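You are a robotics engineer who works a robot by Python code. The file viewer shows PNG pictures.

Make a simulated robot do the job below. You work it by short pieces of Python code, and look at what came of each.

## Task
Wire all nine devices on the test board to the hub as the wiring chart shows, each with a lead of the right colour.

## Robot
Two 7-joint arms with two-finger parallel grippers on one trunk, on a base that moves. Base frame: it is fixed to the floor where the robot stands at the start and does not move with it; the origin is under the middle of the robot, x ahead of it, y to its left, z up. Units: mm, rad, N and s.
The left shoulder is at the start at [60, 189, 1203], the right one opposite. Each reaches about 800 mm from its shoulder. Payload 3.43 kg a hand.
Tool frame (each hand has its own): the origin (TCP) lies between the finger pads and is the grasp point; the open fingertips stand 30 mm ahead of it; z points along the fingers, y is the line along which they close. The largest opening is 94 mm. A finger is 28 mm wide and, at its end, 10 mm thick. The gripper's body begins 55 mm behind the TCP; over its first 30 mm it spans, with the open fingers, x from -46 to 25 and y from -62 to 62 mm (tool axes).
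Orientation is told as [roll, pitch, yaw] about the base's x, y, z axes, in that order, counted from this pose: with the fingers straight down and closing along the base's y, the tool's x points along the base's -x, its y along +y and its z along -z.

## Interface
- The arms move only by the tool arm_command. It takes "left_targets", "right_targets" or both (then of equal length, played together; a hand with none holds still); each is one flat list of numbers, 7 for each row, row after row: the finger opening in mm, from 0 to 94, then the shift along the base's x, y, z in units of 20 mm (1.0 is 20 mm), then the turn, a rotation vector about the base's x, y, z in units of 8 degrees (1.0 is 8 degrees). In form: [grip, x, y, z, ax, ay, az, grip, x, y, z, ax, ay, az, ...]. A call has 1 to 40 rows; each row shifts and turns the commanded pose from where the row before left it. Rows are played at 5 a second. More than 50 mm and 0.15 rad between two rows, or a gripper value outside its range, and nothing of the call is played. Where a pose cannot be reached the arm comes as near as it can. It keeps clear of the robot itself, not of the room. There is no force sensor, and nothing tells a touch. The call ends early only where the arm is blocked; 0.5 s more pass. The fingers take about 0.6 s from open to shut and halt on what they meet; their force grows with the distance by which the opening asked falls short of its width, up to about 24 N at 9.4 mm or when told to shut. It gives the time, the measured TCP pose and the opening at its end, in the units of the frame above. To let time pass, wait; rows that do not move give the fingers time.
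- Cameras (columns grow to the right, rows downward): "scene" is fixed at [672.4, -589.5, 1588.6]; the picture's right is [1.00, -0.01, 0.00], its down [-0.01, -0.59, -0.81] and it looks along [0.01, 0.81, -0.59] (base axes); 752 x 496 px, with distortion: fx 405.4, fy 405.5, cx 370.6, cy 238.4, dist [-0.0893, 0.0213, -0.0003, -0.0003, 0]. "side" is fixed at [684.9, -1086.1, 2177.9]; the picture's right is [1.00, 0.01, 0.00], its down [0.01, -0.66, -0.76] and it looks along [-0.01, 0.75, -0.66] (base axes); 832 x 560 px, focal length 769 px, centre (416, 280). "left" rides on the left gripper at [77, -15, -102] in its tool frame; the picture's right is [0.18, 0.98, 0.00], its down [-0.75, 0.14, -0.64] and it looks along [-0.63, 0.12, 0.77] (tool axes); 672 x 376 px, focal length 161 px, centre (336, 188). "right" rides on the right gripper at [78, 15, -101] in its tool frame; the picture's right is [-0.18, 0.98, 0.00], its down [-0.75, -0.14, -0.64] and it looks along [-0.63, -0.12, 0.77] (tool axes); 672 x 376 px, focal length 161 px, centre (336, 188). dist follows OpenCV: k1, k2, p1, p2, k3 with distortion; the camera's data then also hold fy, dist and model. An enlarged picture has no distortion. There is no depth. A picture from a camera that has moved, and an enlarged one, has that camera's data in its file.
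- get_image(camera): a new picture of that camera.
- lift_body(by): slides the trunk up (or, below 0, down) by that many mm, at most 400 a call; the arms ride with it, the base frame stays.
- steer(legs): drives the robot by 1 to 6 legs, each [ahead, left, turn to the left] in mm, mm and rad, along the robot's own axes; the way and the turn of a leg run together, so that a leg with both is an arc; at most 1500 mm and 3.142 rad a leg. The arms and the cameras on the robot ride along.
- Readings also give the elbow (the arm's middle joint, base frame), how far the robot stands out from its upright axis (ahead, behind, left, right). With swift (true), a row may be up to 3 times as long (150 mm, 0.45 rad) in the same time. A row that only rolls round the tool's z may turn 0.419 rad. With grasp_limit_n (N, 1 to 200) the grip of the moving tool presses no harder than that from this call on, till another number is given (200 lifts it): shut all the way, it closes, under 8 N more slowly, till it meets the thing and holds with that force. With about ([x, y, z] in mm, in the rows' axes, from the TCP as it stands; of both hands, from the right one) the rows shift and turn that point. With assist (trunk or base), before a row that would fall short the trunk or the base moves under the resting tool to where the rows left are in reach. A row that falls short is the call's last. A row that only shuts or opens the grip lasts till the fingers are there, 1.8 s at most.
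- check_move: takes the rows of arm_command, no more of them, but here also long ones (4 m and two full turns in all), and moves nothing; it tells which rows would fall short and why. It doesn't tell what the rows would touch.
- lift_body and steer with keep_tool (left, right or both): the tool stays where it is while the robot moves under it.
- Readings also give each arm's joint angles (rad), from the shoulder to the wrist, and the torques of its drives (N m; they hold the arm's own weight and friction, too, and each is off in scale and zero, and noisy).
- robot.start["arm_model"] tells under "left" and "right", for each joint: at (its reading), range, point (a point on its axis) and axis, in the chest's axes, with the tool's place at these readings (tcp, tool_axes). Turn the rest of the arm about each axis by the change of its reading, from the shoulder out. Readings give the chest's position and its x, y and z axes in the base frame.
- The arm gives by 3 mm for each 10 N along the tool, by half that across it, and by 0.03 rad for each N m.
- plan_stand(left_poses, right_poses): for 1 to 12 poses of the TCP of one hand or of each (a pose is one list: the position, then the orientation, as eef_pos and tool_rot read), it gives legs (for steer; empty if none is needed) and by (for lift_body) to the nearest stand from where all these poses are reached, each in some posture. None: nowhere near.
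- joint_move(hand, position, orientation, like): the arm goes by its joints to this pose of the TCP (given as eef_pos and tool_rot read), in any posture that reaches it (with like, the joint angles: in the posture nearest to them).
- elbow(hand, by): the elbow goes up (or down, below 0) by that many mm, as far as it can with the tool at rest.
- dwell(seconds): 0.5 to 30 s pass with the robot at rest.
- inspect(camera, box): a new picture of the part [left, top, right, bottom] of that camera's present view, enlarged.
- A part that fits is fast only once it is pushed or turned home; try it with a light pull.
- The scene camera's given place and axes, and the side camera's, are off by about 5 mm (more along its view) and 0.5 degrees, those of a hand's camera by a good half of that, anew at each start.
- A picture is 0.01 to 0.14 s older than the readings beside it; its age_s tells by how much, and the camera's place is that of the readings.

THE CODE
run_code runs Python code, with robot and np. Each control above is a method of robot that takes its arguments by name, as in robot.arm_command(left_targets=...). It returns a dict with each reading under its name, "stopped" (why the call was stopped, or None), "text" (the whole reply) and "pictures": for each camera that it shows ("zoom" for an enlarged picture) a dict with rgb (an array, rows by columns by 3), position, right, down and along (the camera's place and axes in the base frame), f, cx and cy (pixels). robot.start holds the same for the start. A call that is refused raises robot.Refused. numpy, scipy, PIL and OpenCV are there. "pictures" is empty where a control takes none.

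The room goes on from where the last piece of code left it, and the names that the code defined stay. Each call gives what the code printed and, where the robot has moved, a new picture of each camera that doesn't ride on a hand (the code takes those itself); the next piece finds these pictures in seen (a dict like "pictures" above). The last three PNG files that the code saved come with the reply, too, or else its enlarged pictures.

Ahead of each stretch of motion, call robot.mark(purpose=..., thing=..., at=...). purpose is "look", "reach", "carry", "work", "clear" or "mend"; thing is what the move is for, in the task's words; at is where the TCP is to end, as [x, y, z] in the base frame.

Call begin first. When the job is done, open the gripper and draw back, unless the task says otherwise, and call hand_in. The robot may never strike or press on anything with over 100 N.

Request:
begin()

```text
The code runs in /workdir/runs/start0.
time_s: 0.0
left_eef_pos: [397.6, 503.7, 943.8]
left_tool_rot: [-0.002, 0.002, -0.002]
left_grip_width: 94.1
left_joint angles: [0.75, 0.78, 0.382, 1.342, 0.0, 0.637, -0.75]
left_joint torques: [-0.06, -13.29, -8.7, -3.65, 0.25, -0.21, 0.04]
left_elbow: [255.1, 375.5, 1345.4]
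right_eef_pos: [322.1, -135.5, 972.2]
right_tool_rot: [-0.003, 0.001, 0.0]
right_grip_width: 94.3
right_joint angles: [-0.197, 0.3, 0.508, 2.162, 0.0, 0.171, 0.197]
right_joint torques: [-0.11, -8.71, -6.17, -1.83, -0.01, -0.01, -0.18]
right_elbow: [239.1, -151.6, 1439.0]
trunk travel left (down, up): [-775.0, 215.0]
robot x, y, heading: [-0.7, 1.1, -0.0]
stands out: [453.0, 230.0, 566.0, 265.0]
chest position: [0.7, 0.7, 1201.4]
chest axes: [[1.0, 0.0, -0.0014], [0.0, 1.0, -0.0012], [0.0014, 0.0012, 1.0]]
at 0 s; pictures: scene, side
```

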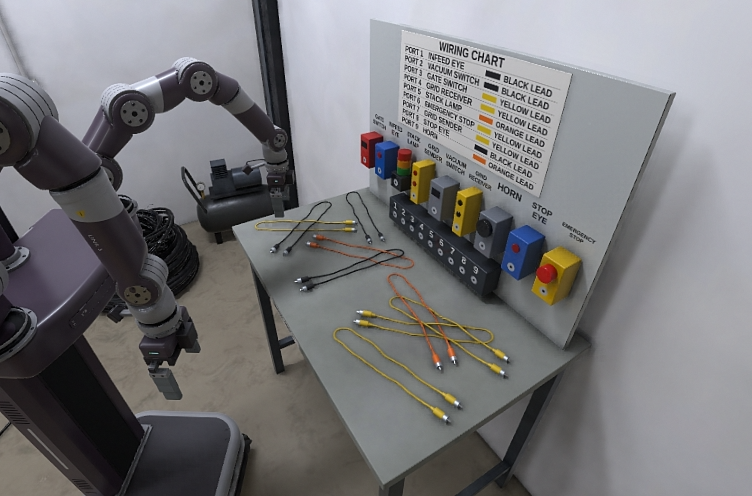

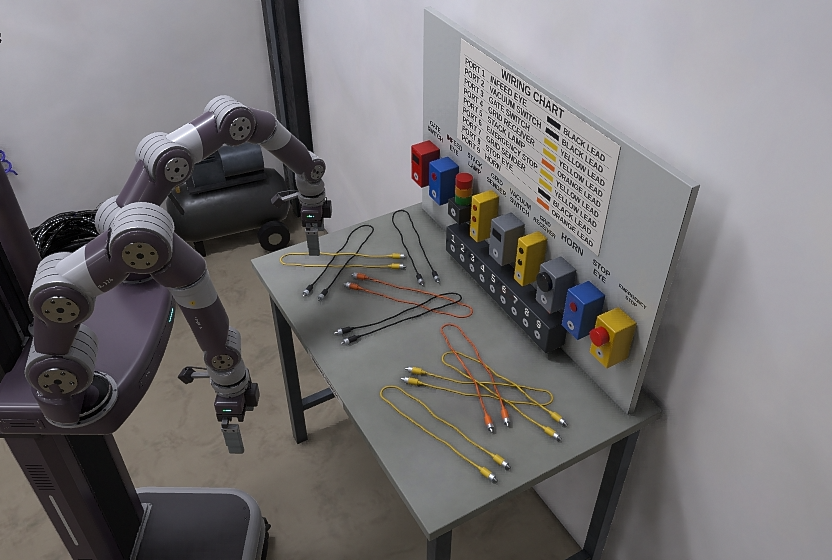

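```python
import os, json
from PIL import Image
print(robot.start.keys())
print(robot.start['arm_model'])
print({k:(v.keys()) for k,v in robot.start['pictures'].items()})
r=robot.inspect(camera='scene', box=[390,20,590,200]); 
print(r['text'])
z=r['pictures']['zoom']; print({k:(v if k!='rgb' else v.shape) for k,v in z.items()})
Image.fromarray(z['rgb']).save('a.png')
r=robot.inspect(camera='scene', box=[350,110,600,310]); Image.fromarray(r['pictures']['zoom']['rgb']).save('b.png')
r=robot.inspect(camera='side', box=[400,110,660,380]); Image.fromarray(r['pictures']['zoom']['rgb']).save('c.png')
```

```text
dict_keys(['stopped', 'text', 'time_s', 'left_eef_pos', 'left_tool_rot', 'left_grip_width', 'left_joint angles', 'left_joint torques', 'left_elbow', 'right_eef_pos', 'right_tool_rot', 'right_grip_width', 'right_joint angles', 'right_joint torques', 'right_elbow', 'trunk travel left (down, up)', 'robot x, y, heading', 'stands out', 'chest position', 'chest axes', 'pictures', 'arm_model'])
{'left': {'at': [0.75032, 0.78069, 0.3817, 1.34181, 0.00017, 0.63705, -0.75067], 'range': [[-2.25147, 2.25147], [-0.31416, 2.70526], [-0.45379, 1.65806], [0.03491, 2.56563], [-2.86234, 2.86234], [-2.00713, 0.95993], [-3.00197, 3.00197]], 'point': [[58.4, 187.5, -99.3], [58.3, 187.4, 0.7], [139.8, 263.5, 113.7], [256.4, 372.2, 145.2], [314.5, 426.4, 96.5], [394.8, 501.2, -51.1], [394.9, 501.3, -121.1]], 'axis': [[-0.0014, -0.0012, 1.0], [-0.6819, 0.7314, -0.0001], [-0.6819, 0.7314, -0.0001], [-0.6819, 0.7314, -0.0001], [-0.4365, -0.4068, 0.8025], [-0.682, 0.7313, -0.0003], [-0.0018, -0.0013, 1.0]], 'slides': [False, False, False, False, False, False, False], 'tcp': [395.2, 501.5, -256.1], 'tool_axes': [[-1.0, 0.0001, -0.0018], [0.0001, 1.0, 0.0013], [0.0018, 0.0013, -1.0]]}, 'right': {'at':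 [-0.19705, 0.30037, 0.50702, 2.16264, 0.00017, 0.17104, 0.1967], 'range': [[-2.25147, 2.25147], [-0.31416, 2.70526], [-0.45379, 1.65806], [0.03491, 2.56563], [-2.86234, 2.86234], [-2.00713, 0.95993], [-3.00197, 3.00197]], 'point': [[58.4, -190.1, -99.7], [58.3, -190.2, 0.3], [104.1, -181.2, 152.0], [240.0, -154.2, 236.9], [288.1, -144.5, 157.6], [319.1, -138.1, -23.6], [319.3, -138.1, -93.6]], 'axis': [[0.0014, 0.0012, -1.0], [-0.1957, 0.9807, 0.0009], [-0.1957, 0.9807, 0.0009], [-0.1957, 0.9807, 0.0009], [0.1687, 0.0345, -0.9851], [-0.1955, 0.9807, 0.0009], [0.0019, 0.0013, -1.0]], 'slides': [False, False, False, False, False, False, False], 'tcp': [319.5, -137.9, -228.6], 'tool_axes': [[-1.0, 0.0, -0.0019], [0.0, 1.0, 0.0013], [0.0019, 0.0013, -1.0]]}}
{'scene': dict_keys(['position', 'right', 'down', 'along', 'f', 'cx', 'cy', 'fy', 'dist', 'model', 'age_s', 'rgb']), 'right': dict_keys(['position', 'right', 'down', 'along', 'f', 'cx', 'cy', 'age_s', 'rgb']), 'left': dict_keys(['position', 'right', 'down', 'along', 'f', 'cx', 'cy', 'age_s', 'rgb']), 'side': dict_keys(['position', 'right', 'down', 'along', 'f', 'cx', 'cy', 'age_s', 'rgb'])}
2.60 times; it has an f, cx and cy of its own
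{'position': array([ 672.4, -589.5, 1588.6]), 'right': array([ 0.9999, -0.0138,  0.    ]), 'down': array([-0.0081, -0.5883, -0.8086]), 'along': array([ 0.0112,  0.8085, -0.5883]), 'f': 1054.9, 'cx': 50.5, 'cy': 597.0, 'age_s': 0.033, 'rgb': (497, 752, 3)}
at 0 s; pictures: a.png, b.png, c.png
```

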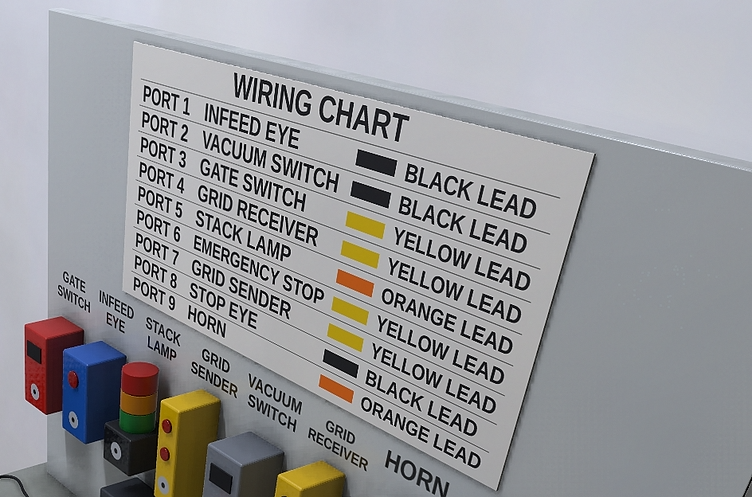

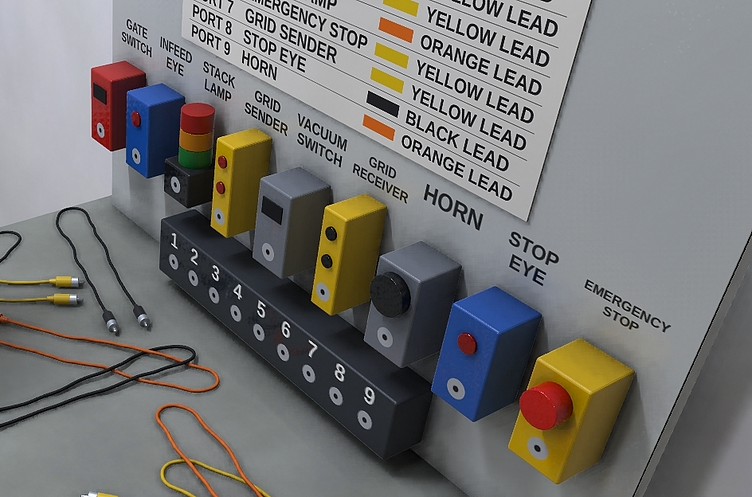

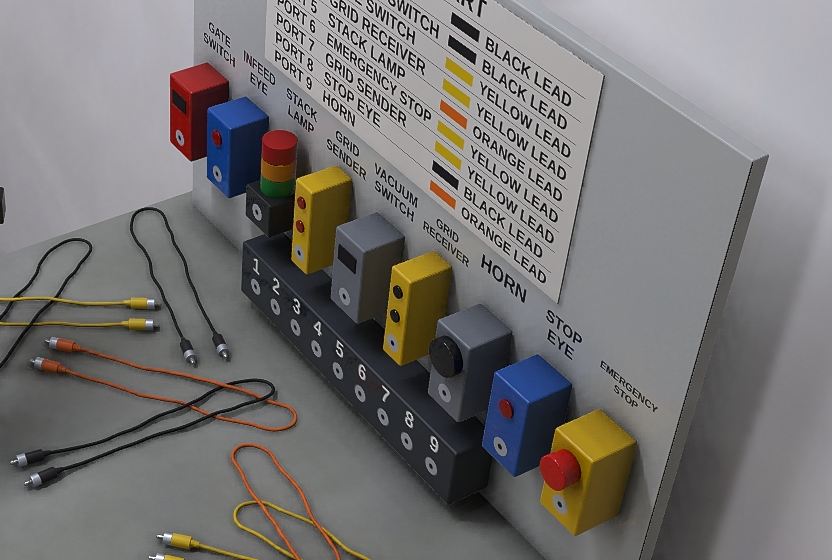

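```python
Z={}
def zoom(cam,box,name):
    r=robot.inspect(camera=cam, box=box); z=r['pictures']['zoom']; Z[name]=z
    Image.fromarray(z['rgb']).save(name+'.png'); return z
zoom('side',[260,190,480,360],'z1')
zoom('side',[360,310,590,500],'z2')
zoom('scene',[240,175,430,305],'z3')
for c in ['left','right']:
    p=robot.start['pictures'][c]; Image.fromarray(p['rgb']).save('start_'+c+'.png')
    print({k:v for k,v in p.items() if k!='rgb'})
zoom('side',[260,190,480,360],'z1')
zoom('side',[360,310,590,500],'z2')
zoom('scene',[240,175,430,305],'z3')
```

```text
{'position': array([ 319.6,  490.5, 1044.9]), 'right': array([-1.842e-01,  9.829e-01,  1.000e-04]), 'down': array([0.7548, 0.1413, 0.6405]), 'along': array([ 0.6296,  0.1181, -0.7679]), 'f': 161.3, 'cx': 336.0, 'cy': 188.0, 'age_s': 0.049}
{'position': array([ 243.8, -121.2, 1073.3]), 'right': array([ 0.1835,  0.983 , -0.0012]), 'down': array([ 0.7558, -0.1403,  0.6397]), 'along': array([ 0.6286, -0.1183, -0.7686]), 'f': 161.3, 'cx': 336.0, 'cy': 188.0, 'age_s': 0.037}
at 0 s; pictures: z1.png, z2.png, z3.png
```

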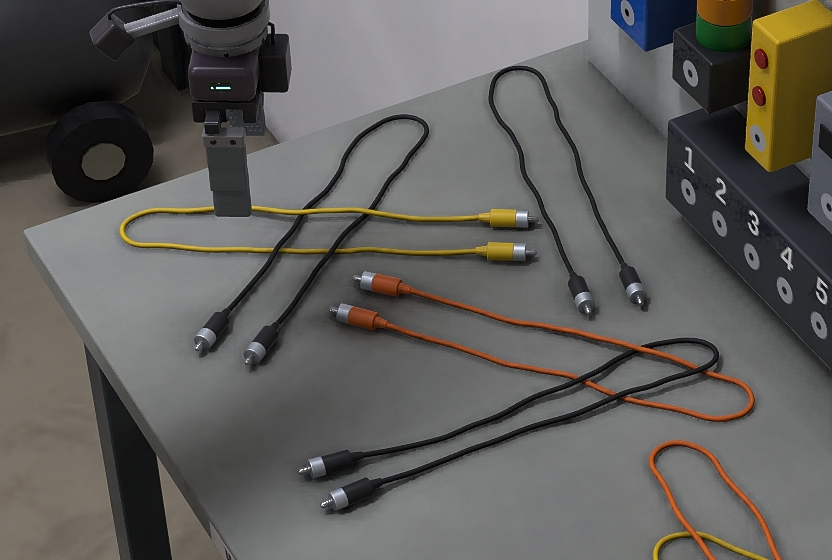

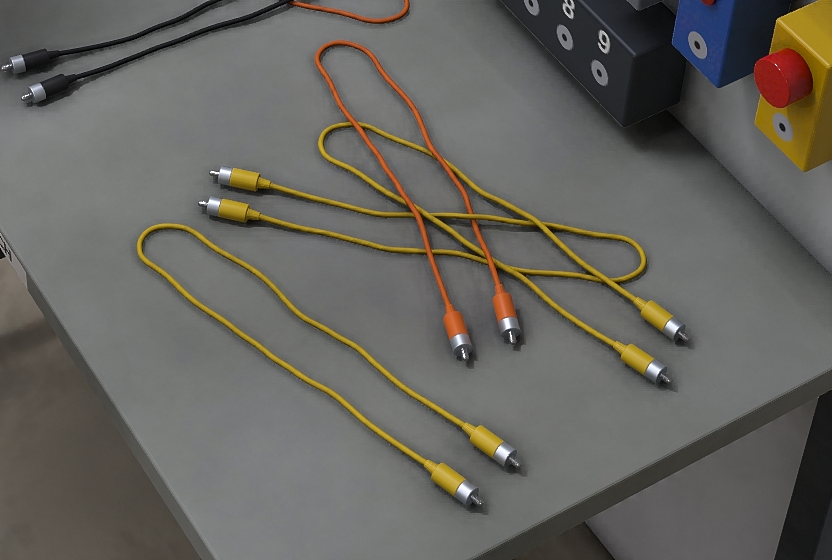

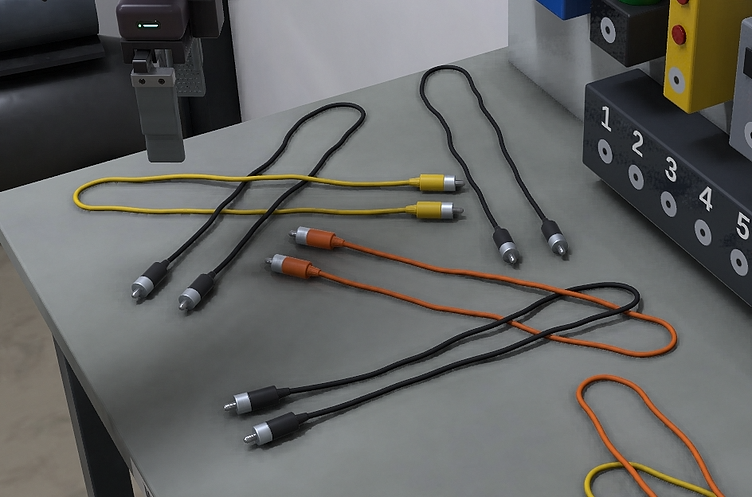

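View /workdir/runs/start0/start_left.png

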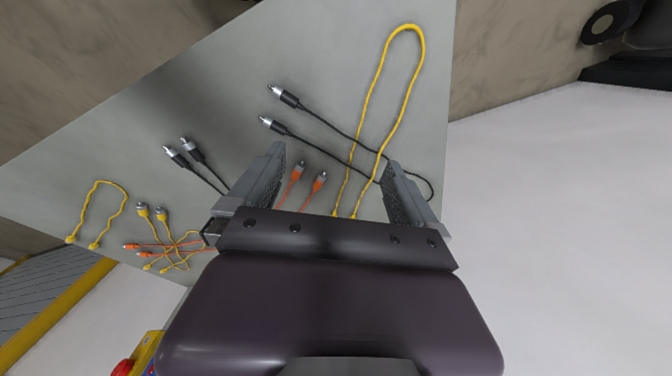

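View /workdir/runs/start0/start_right.png

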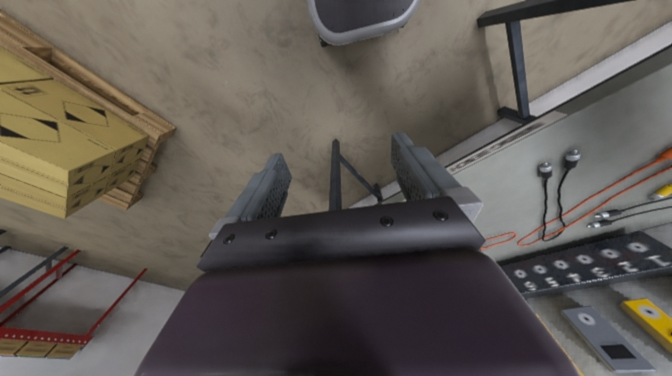

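```python
import cv2
from scipy.spatial.transform import Rotation as Rot
from scipy.optimize import least_squares
np.set_printoptions(precision=2,suppress=True,linewidth=160)
def camR(p): 
    R=np.array([p['right'],p['down'],p['along']],float)
    u,s,vt=np.linalg.svd(R); return u@vt
def proj(p,X):
    X=np.atleast_2d(np.array(X,float)); c=(X-p['position'])@camR(p).T
    x=c[:,0]/c[:,2]; y=c[:,1]/c[:,2]
    if 'dist' in p and p['dist'] is not None:
        k1,k2,p1,p2,k3=p['dist']; r2=x*x+y*y; f=1+k1*r2+k2*r2*r2+k3*r2**3
        x,y=x*f+2*p1*x*y+p2*(r2+2*x*x), y*f+p1*(r2+2*y*y)+2*p2*x*y
    return np.c_[p['f']*x+p['cx'],p.get('fy',p['f'])*y+p['cy']]
def ray(p,uv):
    u,v=uv
    if 'dist' in p and p['dist'] is not None:
        K=np.array([[p['f'],0,p['cx']],[0,p['fy'],p['cy']],[0,0,1]])
        x,y=cv2.undistortPoints(np.array([[[u,v]]],float),K,np.array(p['dist'],float)).ravel()
    else: x=(u-p['cx'])/p['f']; y=(v-p['cy'])/p['f']
    d=camR(p).T@np.array([x,y,1]); return np.array(p['position'],float),d/np.linalg.norm(d)
def tri(obs):
    A=np.zeros((3,3));b=np.zeros(3)
    rs=[ray(p,uv) for p,uv in obs]
    for o,d in rs:
        M=np.eye(3)-np.outer(d,d);A+=M;b+=M@o
    X=np.linalg.solve(A,b)
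    return X,[np.linalg.norm(np.cross(X-o,d)) for o,d in rs]
def onz(p,uv,z):
    o,d=ray(p,uv); return o+d*(z-o[2])/d[2]
def onplane(p,uv,P0,n):
    o,d=ray(p,uv); return o+d*np.dot(P0-o,n)/np.dot(d,n)
zoom('scene',[355,130,480,255],'sa')
zoom('scene',[440,200,580,310],'sb')
zoom('side',[405,130,545,270],'da')
zoom('side',[435,230,645,365],'db')
for n in ['sa','sb','da','db']: print(n,{k:(v if k!='rgb' else v.shape) for k,v in Z[n].items()})
```

```text
sa {'position': array([ 672.4, -589.5, 1588.6]), 'right': array([ 1.  , -0.01,  0.  ]), 'down': array([-0.01, -0.59, -0.81]), 'along': array([ 0.01,  0.81, -0.59]), 'f': 1593.3, 'cx': 188.9, 'cy': 431.3, 'age_s': 0.033, 'rgb': (497, 752, 3)}
sb {'position': array([ 672.4, -589.5, 1588.6]), 'right': array([ 1.  , -0.01,  0.  ]), 'down': array([-0.01, -0.59, -0.81]), 'along': array([ 0.01,  0.81, -0.59]), 'f': 1785.6, 'cx': -251.2, 'cy': 173.1, 'age_s': 0.033, 'rgb': (497, 752, 3)}
da {'position': array([  684.9, -1086.1,  2177.9]), 'right': array([1.  , 0.01, 0.  ]), 'down': array([ 0.01, -0.66, -0.76]), 'along': array([-0.01,  0.75, -0.66]), 'f': 3077.2, 'cx': 180.0, 'cy': 600.0, 'age_s': 0.034, 'rgb': (560, 832, 3)}
db {'position': array([  684.9, -1086.1,  2177.9]), 'right': array([1.  , 0.01, 0.  ]), 'down': array([ 0.01, -0.66, -0.76]), 'along': array([-0.01,  0.75, -0.66]), 'f': 3047.9, 'cx': -75.3, 'cy': 210.7, 'age_s': 0.034, 'rgb': (560, 832, 3)}
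at 0 s; pictures: sb.png, da.png, db.png
```

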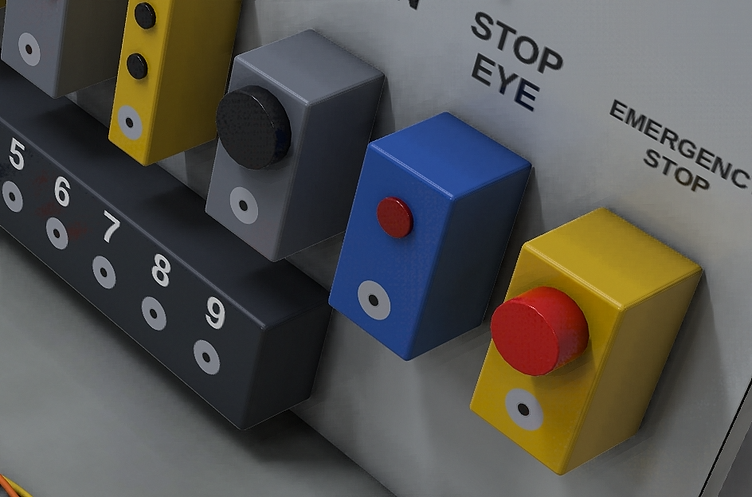

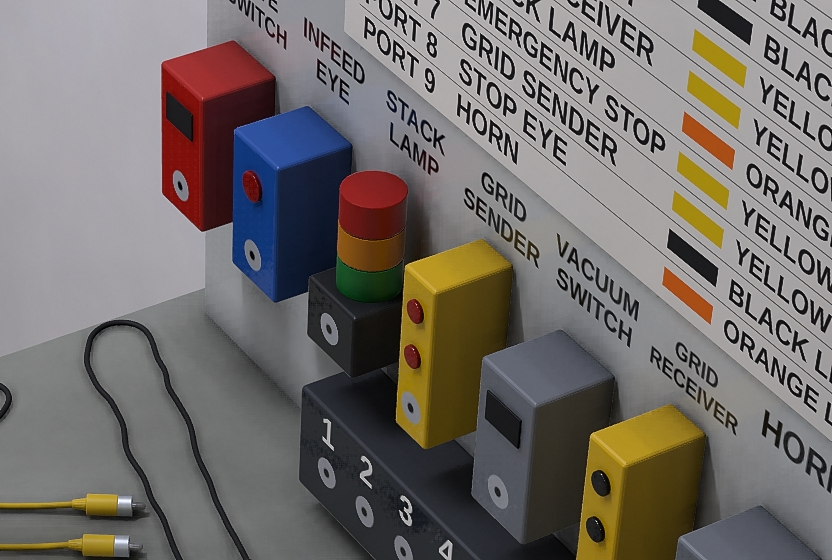

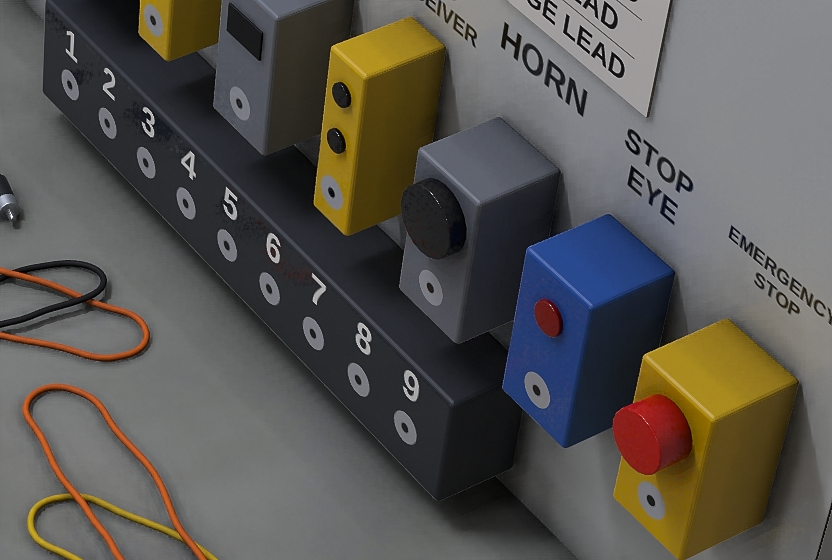

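View /workdir/runs/start0/sa.png

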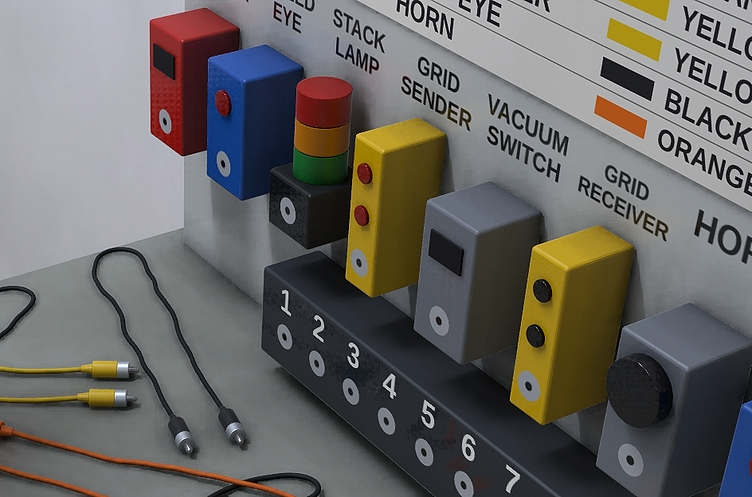

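```python
def ringfit(img,uv,rad=20,show=False):
    g=cv2.GaussianBlur(img.astype(np.float32),(0,0),0.8)
    u,v=uv
    # centre: dark blob
    gg=g.mean(2)
    x0,y0=int(round(u)),int(round(v)); w=int(rad*0.45)
    sub=gg[y0-w:y0+w+1,x0-w:x0+w+1]
    # ring level
    mn=sub.min(); mx=np.percentile(sub,75)
    m=(sub<(mn+mx)/2).astype(np.uint8)
    n,lab=cv2.connectedComponents(m)
    iy,ix=np.unravel_index(np.argmin(sub+ 3*np.hypot(*np.mgrid[-w:w+1,-w:w+1])),sub.shape)
    mm=(lab==lab[iy,ix])
    W=np.clip((mn+mx)/2+10-sub,0,None)*mm
    yy,xx=np.mgrid[-w:w+1,-w:w+1]
    return np.array([x0+(W*xx).sum()/W.sum(),y0+(W*yy).sum()/W.sum()])
obs={}
def add(n,k,uv,fit=True,rad=20):
    q=ringfit(Z[n]['rgb'],uv,rad) if fit else np.array(uv,float)
    obs.setdefault(k,[]).append((n,q)); 
    if np.linalg.norm(q-uv)>2.5: print('moved',n,k,uv,q)
for k,uv in dict(D1=(165,121),D2=(223,163),D3=(288,210),D4=(359,262),D5=(439,321),D6=(528,386),D7=(630,461),P1=(285,336),P2=(317,363),P3=(350,391),P4=(386,421),P5=(424,452),P6=(463,485)).items(): add('sa',k,uv)
for k,uv in dict(D5=(29,49),D6=(129,122),D7=(244,205),D8=(373,300),D9=(524,409),P5=(12,196),P6=(56,233),P7=(104,272),P8=(154,313),P9=(206,357)).items(): add('sb',k,uv)
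for k,uv in dict(D1=(180,185),D2=(253,255),D3=(329,328),D4=(411,408),D5=(497,491),P1=(326,472),P2=(364,511)).items(): add('da',k,uv)
for k,uv in dict(D4=(154,19),D5=(239,103),D6=(332,192),D7=(431,287),D8=(537,390),D9=(650,499),P1=(70,85),P2=(107,123),P3=(146,162),P4=(186,203),P5=(227,245),P6=(269,288),P7=(313,333),P8=(358,380),P9=(405,427)).items(): add('db',k,uv)
S0={}
for k in sorted(obs):
    X,e=tri([(Z[n],q) for n,q in obs[k]]); S0[k]=X; print(k,X,np.array(e))
zoom('right',[470,130,672,300],'r0')
zoom('left',[120,60,340,240],'l0')
zoom('left',[40,150,220,290],'l1')
```

```text
D1 [664.96 790.46 944.77] [3.47 3.47]
D2 [716.75 702.53 944.82] [3.62 3.62]
D3 [768.53 612.84 945.91] [3.84 3.84]
D4 [818.67 523.03 947.86] [5.57 2.8  2.76]
D5 [870.59 429.18 951.64] [4.43 4.54 4.42 4.54]
D6 [921.38 333.55 956.74] [3.16 3.19 6.35]
D7 [969.62 238.14 963.78] [3.33 3.34 6.68]
D8 [1016.32  145.73  971.63] [5.11 5.11]
D9 [1063.93   55.55  976.77] [5.09 5.09]
P1 [769.93 623.07 813.21] [5.22 2.6  2.62]
P2 [795.24 577.05 815.22] [5.49 2.73 2.76]
P3 [821.52 529.93 817.53] [4.35 4.35]
P4 [846.52 482.77 820.6 ] [4.61 4.61]
P5 [872.21 433.37 824.48] [3.15 3.25 6.4 ]
P6 [896.11 383.76 829.92] [3.3  3.38 6.67]
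P7 [918.59 335.11 836.85] [5.17 5.17]
P8 [941.76 285.79 843.19] [5.28 5.28]
P9 [964.83 237.72 848.88] [5.32 5.32]
at 0 s; pictures: r0.png, l0.png, l1.png
```

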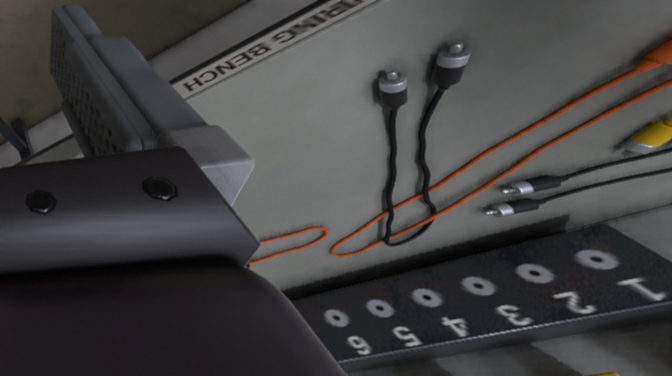

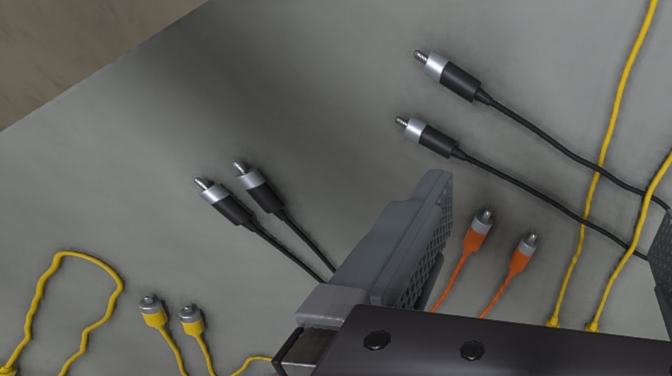

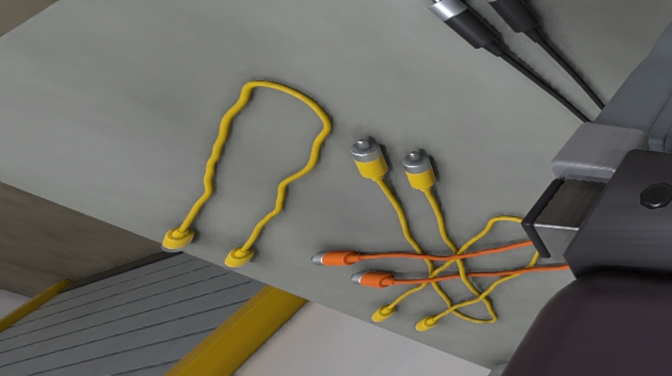

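```python
zoom('scene',[410,335,520,430],'sp1')
zoom('left',[245,70,325,145],'lp1')
zoom('scene',[285,225,400,300],'sp2')
```

```text
at 0 s; pictures: sp1.png, lp1.png, sp2.png
```

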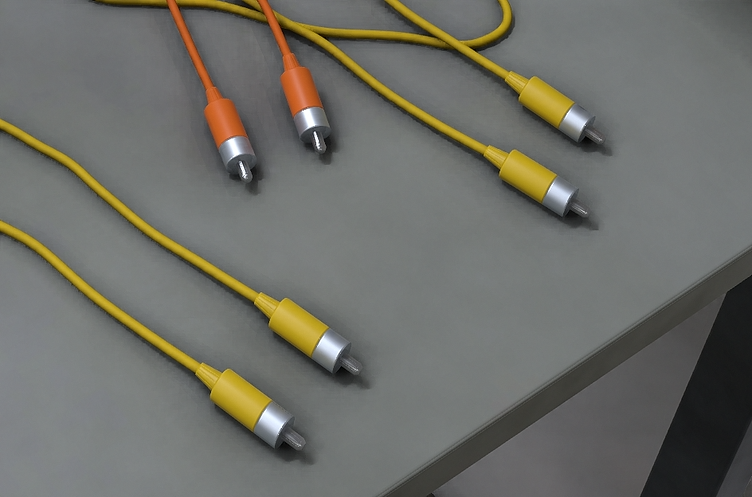

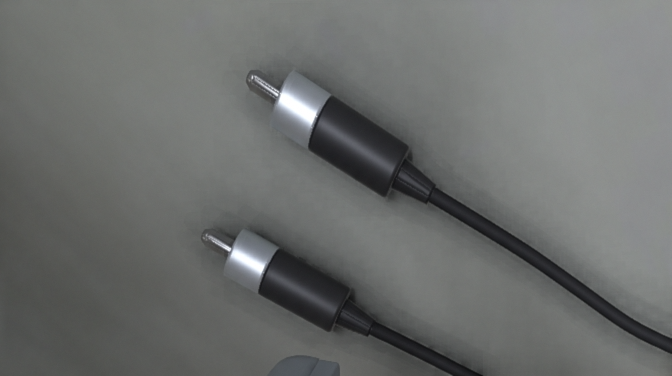

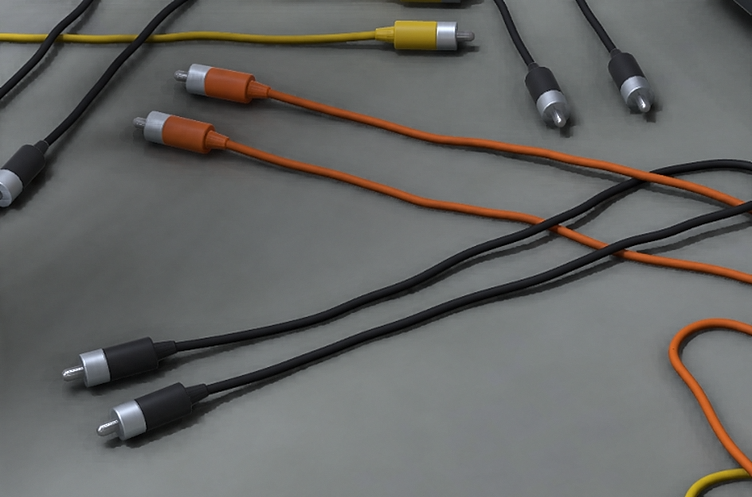

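```python
import time
zoom('scene',[250,195,375,277],'sp3')
zoom('scene',[345,290,470,372],'sp4')
zoom('side',[295,245,445,346],'dp1')
```

```text
at 0 s; pictures: sp3.png, sp4.png, dp1.png
```

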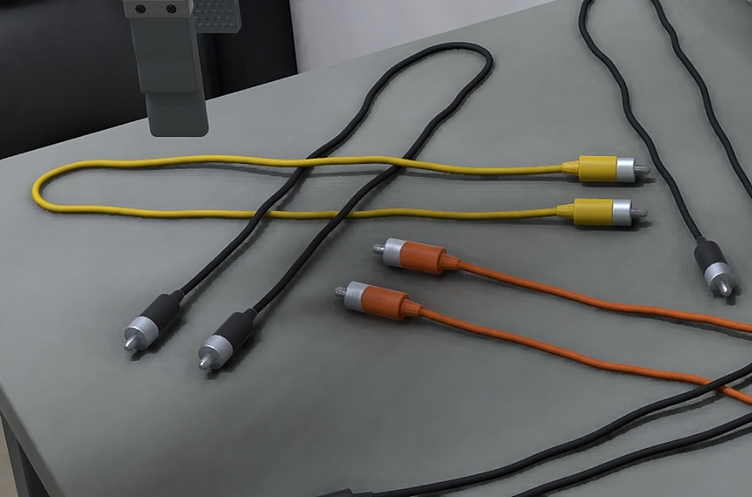

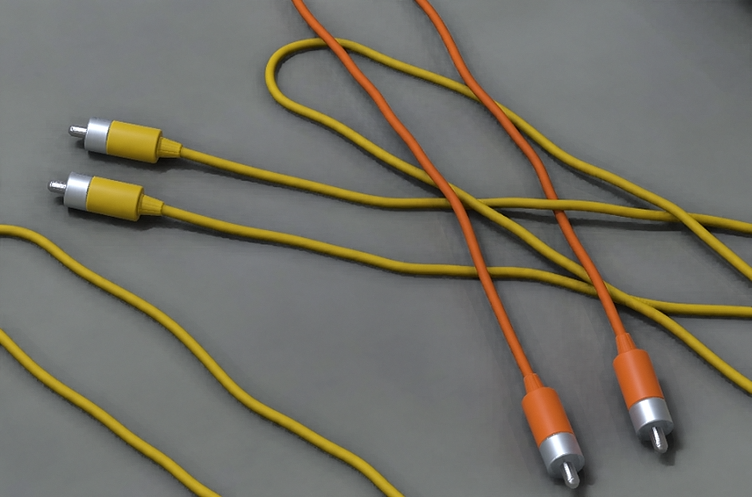

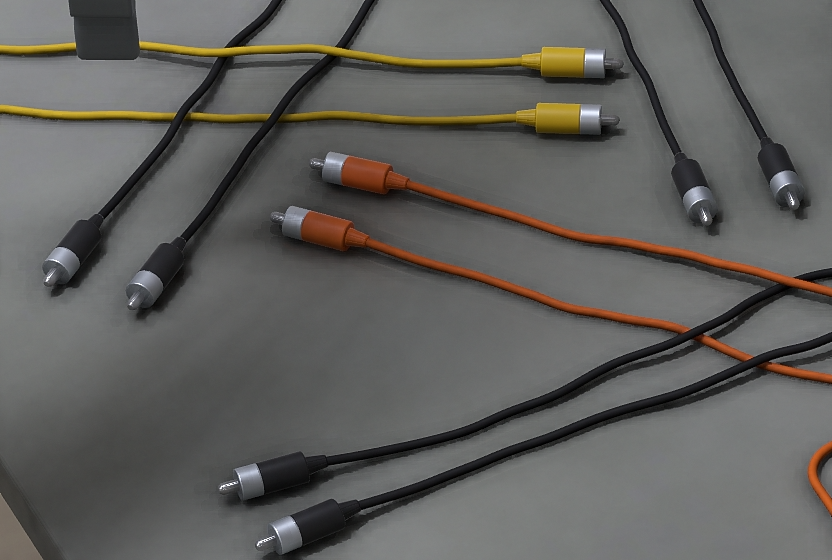

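```python
zoom('side',[440,392,585,490],'dp2')
zoom('side',[320,310,460,404],'dp3')
zoom('left',[110,120,230,230],'lp2')
```

```text
at 0 s; pictures: dp2.png, dp3.png, lp2.png
```

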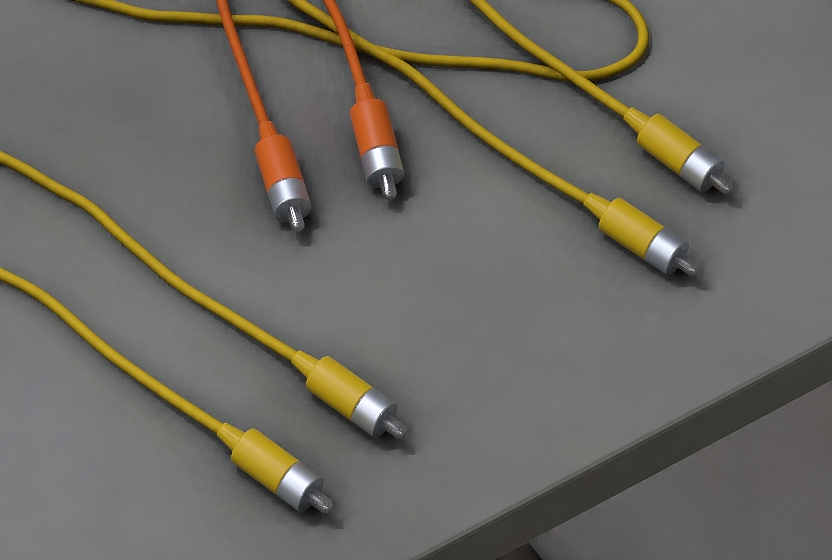

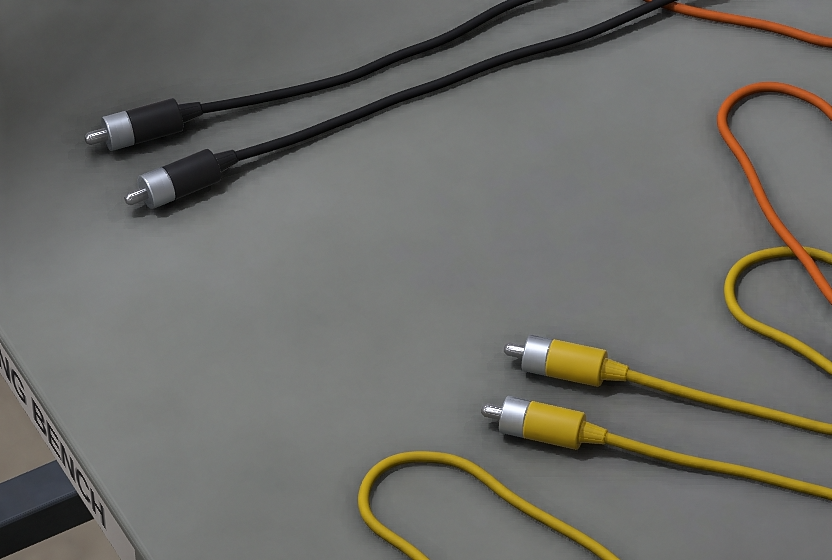

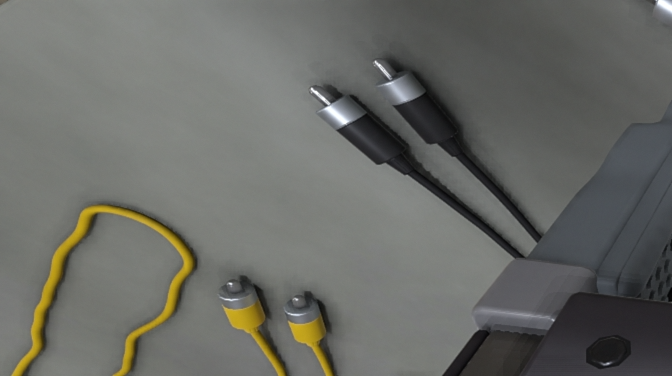

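```python
zoom('right',[520,140,660,235],'rp1')
zoom('right',[500,230,672,376],'rp2')
zoom('left',[250,135,390,220],'lp3')
```

```text
at 0 s; pictures: rp1.png, rp2.png, lp3.png
```

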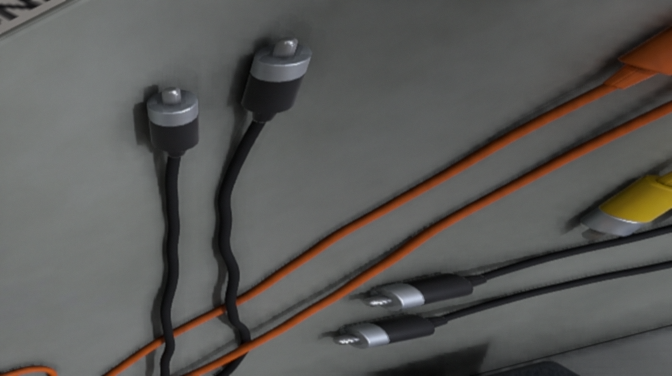

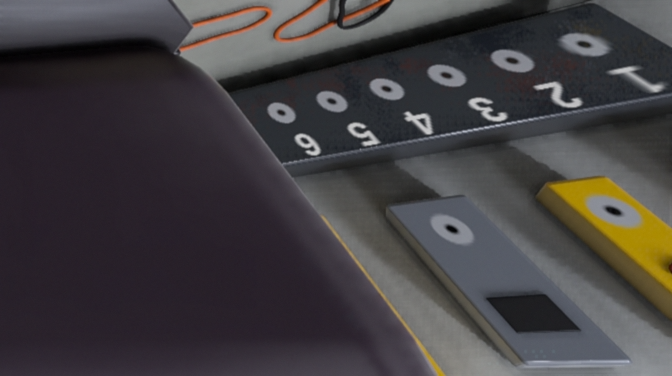

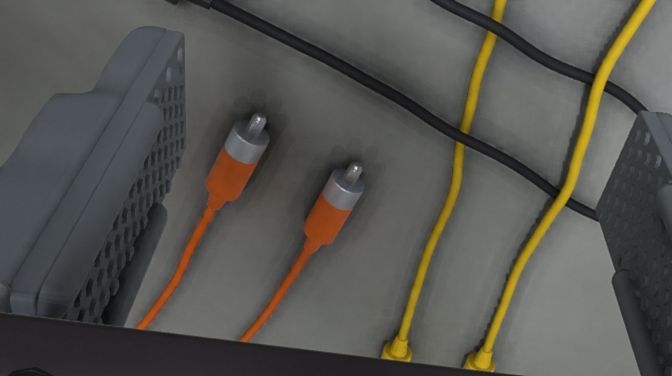

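```python
clicks={
'sp1':dict(O2a=[(247,180),(212,89)],O2b=[(321,150),(288,56)],Y3a=[(587,214),(487,152)],Y3b=[(602,141),(508,76)],Y4a=[(303,446),(199,370)],Y4b=[(360,372),(257,297)]),
'dp2':dict(O2a=[(299,230),(266,124)],O2b=[(390,198),(362,85)],Y3a=[(695,272),(587,199)],Y3b=[(732,191),(627,113)],Y4a=[(331,510),(221,429)],Y4b=[(404,435),(295,356)]),
'sp2':dict(O1b=[(175,75),(269,93)],O1a=[(134,122),(227,143)],B3b=[(63,377),(175,347)],B3a=[(98,432),(206,390)],B2a=[(562,126),(532,66)],B2b=[(647,111),(614,51)],Y1a=[(474,37),(376,34)]),
'sp3':dict(B1a=[(127,349),(180,293)],B1b=[(202,368),(253,311)],Y1b=[(650,170),(561,167)],Y1a=[(647,213),(556,210)],O1b=[(373,248),(459,264)],O1a=[(335,291),(420,311)]),
'sp4':dict(Y2b=[(69,131),(181,151)],Y2a=[(49,186),(162,208)]),
'dp1':dict(B1a=[(47,285),(99,217)],B1b=[(131,308),(181,241)],Y1b=[(623,65),(522,61)],Y1a=[(619,121),(517,117)],O1b=[(311,162),(408,183)],O1a=[(271,217),(367,241)],B2a=[(708,224),(680,156)],B2b=[(796,207),(766,141)],B3b=[(219,490),(326,461)],B3a=[(256,548),(359,505)]),
'dp3':dict(B3b=[(86,140),(201,108)],B3a=[(126,202),(234,156)],Y2b=[(505,349),(627,373)],Y2a=[(483,410),(605,436)]),
'lp1':dict(B1a=[(248,75),(431,194)],B1b=[(203,235),(372,327)]),
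'lp2':dict(B3b=[(376,61),(460,151)],B3a=[(311,88),(409,168)],Y2a=[(233,283),None],Y2b=[(298,297),None]),
'lp3':dict(O1a=[(260,116),(212,208)],O1b=[(356,166),(310,249)],Y1a=[None,(401,342)],Y1b=[None,(487,352)]),
'rp1':dict(B3a=[(171,90),(174,155)],B3b=[(287,42),(259,120)],B2a=[(368,302),(484,278)],B2b=[(337,341),(446,319)])}
for k,uv in dict(P1=(585,44),P2=(513,61),P3=(446,75),P4=(387,89),P5=(332,101),P6=(282,113),D5=(452,229),D4=(614,211)).items(): add('rp2',k,uv,rad=16)
camof=lambda n:{'s':'scene','d':'side','l':'left','r':'right'}[n[0]]
CN=['scene','side','left','right']
def corr(p,c):
    # c: shift (3, camera axes) and rotation (3, camera axes)
    R=camR(p); q=dict(p); q['position']=np.array(p['position'])+R.T@c[:3]
    R2=Rot.from_rotvec(c[3:]).as_matrix().T@R
    q['right'],q['down'],q['along']=R2; return q
PN=sorted({k for v in clicks.values() for k in v})
pl0={}
for n,v in clicks.items():
    if n[0]=='s':
        for k,(a,b) in v.items():
            A=onz(Z[n],a,770);B=onz(Z[n],b,770); pl0[k]=[*(A[:2]+B[:2])/2,np.arctan2(*(A-B)[[1,0]])]
def sockets(b):
    x,y,h,zp,zd,pp,pd,du,dv=b
    u=np.array([np.cos(h),np.sin(h),0]);v=np.array([-np.sin(h),np.cos(h),0]);S={}
    for i in range(9):
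        S['P%d'%(i+1)]=np.array([x,y,zp])+v*(4-i)*pp
        S['D%d'%(i+1)]=np.array([x,y,zd])+v*((4-i)*pd+dv)+u*du
    return S
def res(x,verbose=False):
    C={c:x[6*i:6*i+6] for i,c in enumerate(CN)}; b=x[24:33]; zt,L=x[33:35]; pl=x[35:].reshape(-1,3)
    r=[]
    for c in CN:
        s=[4,4,7] if c in('scene','side') else [2,2,3]; a=0.007 if c in('scene','side') else 0.004
        r+=list(C[c][:3]/s)+list(C[c][3:]/a)
    S=sockets(b); ZZ={n:corr(Z[n],C[camof(n)]) for n in Z if n[0] in 'sdlr'}
    for k in obs:
        for n,q in obs[k]:
            e=proj(ZZ[n],S[k])[0]-q; r+=list(e/0.7)
            if verbose and np.abs(e).max()>1: print(n,k,e)
    for n,v in clicks.items():
        for k,ab in v.items():
            px,py,h=pl[PN.index(k)]
            for sg,q in zip((1,-1),ab):
                if q is None: continue
                e=proj(ZZ[n],[px+sg*L/2*np.cos(h),py+sg*L/2*np.sin(h),zt])[0]-q; r+=list(e/1.5)
                if verbose and np.abs(e).max()>2: print(n,k,sg,e)
    return np.array(r)
x0=np.r_[np.zeros(24),[870,430,0.49,825,950,54,104,0,0],770,66,np.array([pl0[k] for k in PN]).ravel()]
sol=least_squares(res,x0,loss='soft_l1',x_scale='jac'); x=sol.x; res(x,True)
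sd=np.sqrt(np.diag(np.linalg.inv(sol.jac.T@sol.jac)))
np.set_printoptions(precision=3)
for i,c in enumerate(CN): print(c,x[6*i:6*i+3],np.degrees(x[6*i+3:6*i+6]))
print(x[24:35],sd[24:35])
for i,k in enumerate(PN): print(k,x[35+3*i:37+3*i],np.degrees(x[37+3*i]))
CC={c:x[6*i:6*i+6].copy() for i,c in enumerate(CN)}; BB=x[24:33].copy(); ZT=x[33]; PL0={k:x[35+3*i:38+3*i].copy() for i,k in enumerate(PN)}
```

```text
sp1 O2b -1 [-0.32  4.09]
dp2 O2b 1 [-0.04 -4.51]
dp2 O2b -1 [0.57 6.06]
dp2 Y3b 1 [-2.38 -1.04]
sp2 B2a 1 [-0.82 -2.67]
sp2 B2b 1 [-0.44 -2.77]
lp2 B3b -1 [-3.11  3.84]
lp2 B3a -1 [0.05 4.61]
rp1 B3b -1 [2.47 0.02]
rp1 B2a -1 [-2.11 -0.08]
rp1 B2b -1 [-2.65 -0.16]
scene [-2.561  0.861 -0.765] [-0.036 -0.31  -0.354]
side [ 1.536 -2.173 -0.385] [-0.369 -0.2    0.046]
left [ 0.169 -0.621 -2.005] [ 0.154 -0.539 -0.008]
right [0.09  0.621 3.945] [-0.352 -0.224  0.125]
[857.388 390.473   0.539 853.472 972.404  47.965  97.987   0.559   0.183 805.705  51.156] [2.986 2.5   0.003 2.674 2.498 0.157 0.315 0.525 0.505 2.648 0.226]
B1a [373.094 431.999] -112.42095676899432
B1b [414.72  416.078] -111.4088542454125
B2a [670.724 480.682] -73.53842636716861
B2b [713.225 493.065] -73.02703737782699
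B3a [500.15 249.23] -148.71442034035695
B3b [482.091 281.117] -157.46768344500364
O1a [490.232 449.15 ] 159.72364850543917
O1b [506.719 490.442] 163.10705218469113
O2a [830.012  -4.109] -79.14466493218147
O2b [867.892  13.169] -82.05834082705195
Y1a [607.848 532.55 ] -2.913672961323521
Y1b [608.564 576.478] -3.1730650517436763
Y2a [654.605 116.492] 164.9697127100875
Y2b [662.777 149.27 ] 165.80993414878722
Y3a [966.555 -31.108] -42.383546321122054
Y3b [986.182   9.77 ] -46.69715422373565
Y4a [ 819.833 -139.048] -41.56361732417876
Y4b [ 849.162 -106.177] -42.37655018820646
at 0 s; pictures: none, as the robot has not moved
```

```python
from scipy.ndimage import map_coordinates
DIM=dict(rc=7.7,rb=7.5,Lc=10.,Lb=22.,Lr=9.,r0=4.2,r1=3.0,rp=2.4,Lp=10.)
def contour(C,A,a,D=None,parts=None):
    """A: centre of the collar's front face, a: axis toward the pin. Returns 3D pts, 3D tangents, labels."""
    D=D or DIM; P=[];T=[];Lb=[]
    w=C-A; wa=w@a; w=w-wa*a; d=np.linalg.norm(w); e1=w/d; e2=np.cross(a,e1)
    def side(s0,s1,ra,rb_,n,lab):
        for t in np.linspace(0.12,0.88,n):
            s=s0+(s1-s0)*t; r=ra+(rb_-ra)*t; c=min(r/d,0.99); sn=np.sqrt(1-c*c)
            for sg in(1,-1):
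                rad=c*e1+sg*sn*e2; P.append(A+s*a+r*rad); T.append(a*(s1-s0)+(rb_-ra)*rad); Lb.append(lab)
    def arc(s,r,ph,lab):
        for p in ph:
            P.append(A+s*a+r*(np.cos(p)*e1+np.sin(p)*e2)); T.append(-np.sin(p)*e1+np.cos(p)*e2); Lb.append(lab)
    sb=-D['Lc']-D['Lb']
    side(0,-D['Lc'],D['rc'],D['rc'],6,'collar'); side(-D['Lc'],sb,D['rb'],D['rb'],10,'body')
    side(sb-3,sb-D['Lr'],D['r0']+(D['r1']-D['r0'])*3/D['Lr'],D['r1'],3,'relief'); side(3,D['Lp']-D['rp'],D['rp'],D['rp'],4,'pin')
    near=np.radians(np.linspace(-70,70,9))
    arc(0,D['rc'],near,'front'); arc(-D['Lc'],D['rc'],near,'band'); arc(sb,D['rb'],near,'back')
    Tc=A+(D['Lp']-D['rp'])*a; v=(C-Tc)/np.linalg.norm(C-Tc); f=a-(a@v)*v; f/=np.linalg.norm(f); g=np.cross(v,f)
    for p in np.radians([-50,-25,0,25,50]):
        P.append(Tc+D['rp']*(np.cos(p)*f+np.sin(p)*g)); T.append(-np.sin(p)*f+np.cos(p)*g); Lb.append('tip')
    return np.array(P),np.array(T),np.array(Lb)
def prep(p,sig=0.9):
    if '_g' not in p: p['_g']=cv2.GaussianBlur(np.sqrt(p['rgb'].astype(np.float32)+8)*20,(0,0),sig)
    return p['_g']
def findedges(p,uv,nn,w,prior=0.5):
    g=prep(p); t=np.arange(-w-1,w+1.01,0.5); tn=np.c_[-nn[:,1],nn[:,0]]
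    acc=0
    for o in(-1.5,0,1.5):
        xy=uv[:,None,:]+t[None,:,None]*nn[:,None,:]+o*tn[:,None,:]
        acc=acc+np.stack([map_coordinates(g[...,c],[xy[...,1],xy[...,0]],order=1,mode='nearest') for c in range(3)],-1)/3
    G=np.linalg.norm(acc[:,2:]-acc[:,:-2],axis=-1); tt=t[1:-1]
    Wt=np.sqrt(G)*(1-prior*(tt/(w+0.5))**2)
    loc=np.zeros_like(G,bool); loc[:,1:-1]=(G[:,1:-1]>=G[:,2:])&(G[:,1:-1]>=G[:,:-2])
    i=np.argmax(Wt*loc,1); i=np.clip(i,1,len(tt)-2); k=np.arange(len(uv))
    a,b,c=G[k,i-1],G[k,i],G[k,i+1]; off=np.clip(0.5*(a-c)/np.minimum(a-2*b+c,-1e-6),-1,1)
    H,W=g.shape[:2]; ok=(uv[:,0]>3)&(uv[:,0]<W-4)&(uv[:,1]>3)&(uv[:,1]<H-4)&loc[k,i]
    return tt[i]+0.5*off, b*ok
PO=np.array([0.0,0.0])
def pn(p,P,T):
    uv=proj(p,P); d=proj(p,P+0.05*T/np.linalg.norm(T,axis=1)[:,None])-uv; d/=np.linalg.norm(d,axis=1)[:,None]+1e-12
    return uv,np.c_[-d[:,1],d[:,0]]
def axis_(h,el): return np.array([np.cos(h)*np.cos(el),np.sin(h)*np.cos(el),np.sin(el)])
def overlay(p,Ps,col=(255,0,255),img=None,sc=1):
    im=(p['rgb'] if img is None else img).copy()
    if img is None and sc!=1: im=cv2.resize(im,None,fx=sc,fy=sc,interpolation=cv2.INTER_CUBIC)
    for q in proj(p,Ps):
        if np.all(np.abs(q)<5000): cv2.circle(im,(int(((q[0]+.5)*sc-.5)*16),int(((q[1]+.5)*sc-.5)*16)),16,col,-1,cv2.LINE_AA,4)
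    return im
ZZ={n:corr(Z[n],CC[camof(n)]) for n in Z if n[0] in 'sdlr'}
PL={k:np.array([v[0]+15.5*np.cos(v[2]),v[1]+15.5*np.sin(v[2]),ZT,v[2],0]) for k,v in PL0.items()}
for n in ['lp1','sp1','dp3']:
    P=np.vstack([contour(ZZ[n]['position'],PL[k][:3],axis_(*PL[k][3:]))[0] for k in clicks[n]])
    Image.fromarray(overlay(ZZ[n],P,sc=2)).save('o_'+n+'.png')
```

```text
at 0 s; pictures: o_lp1.png, o_sp1.png, o_dp3.png
```

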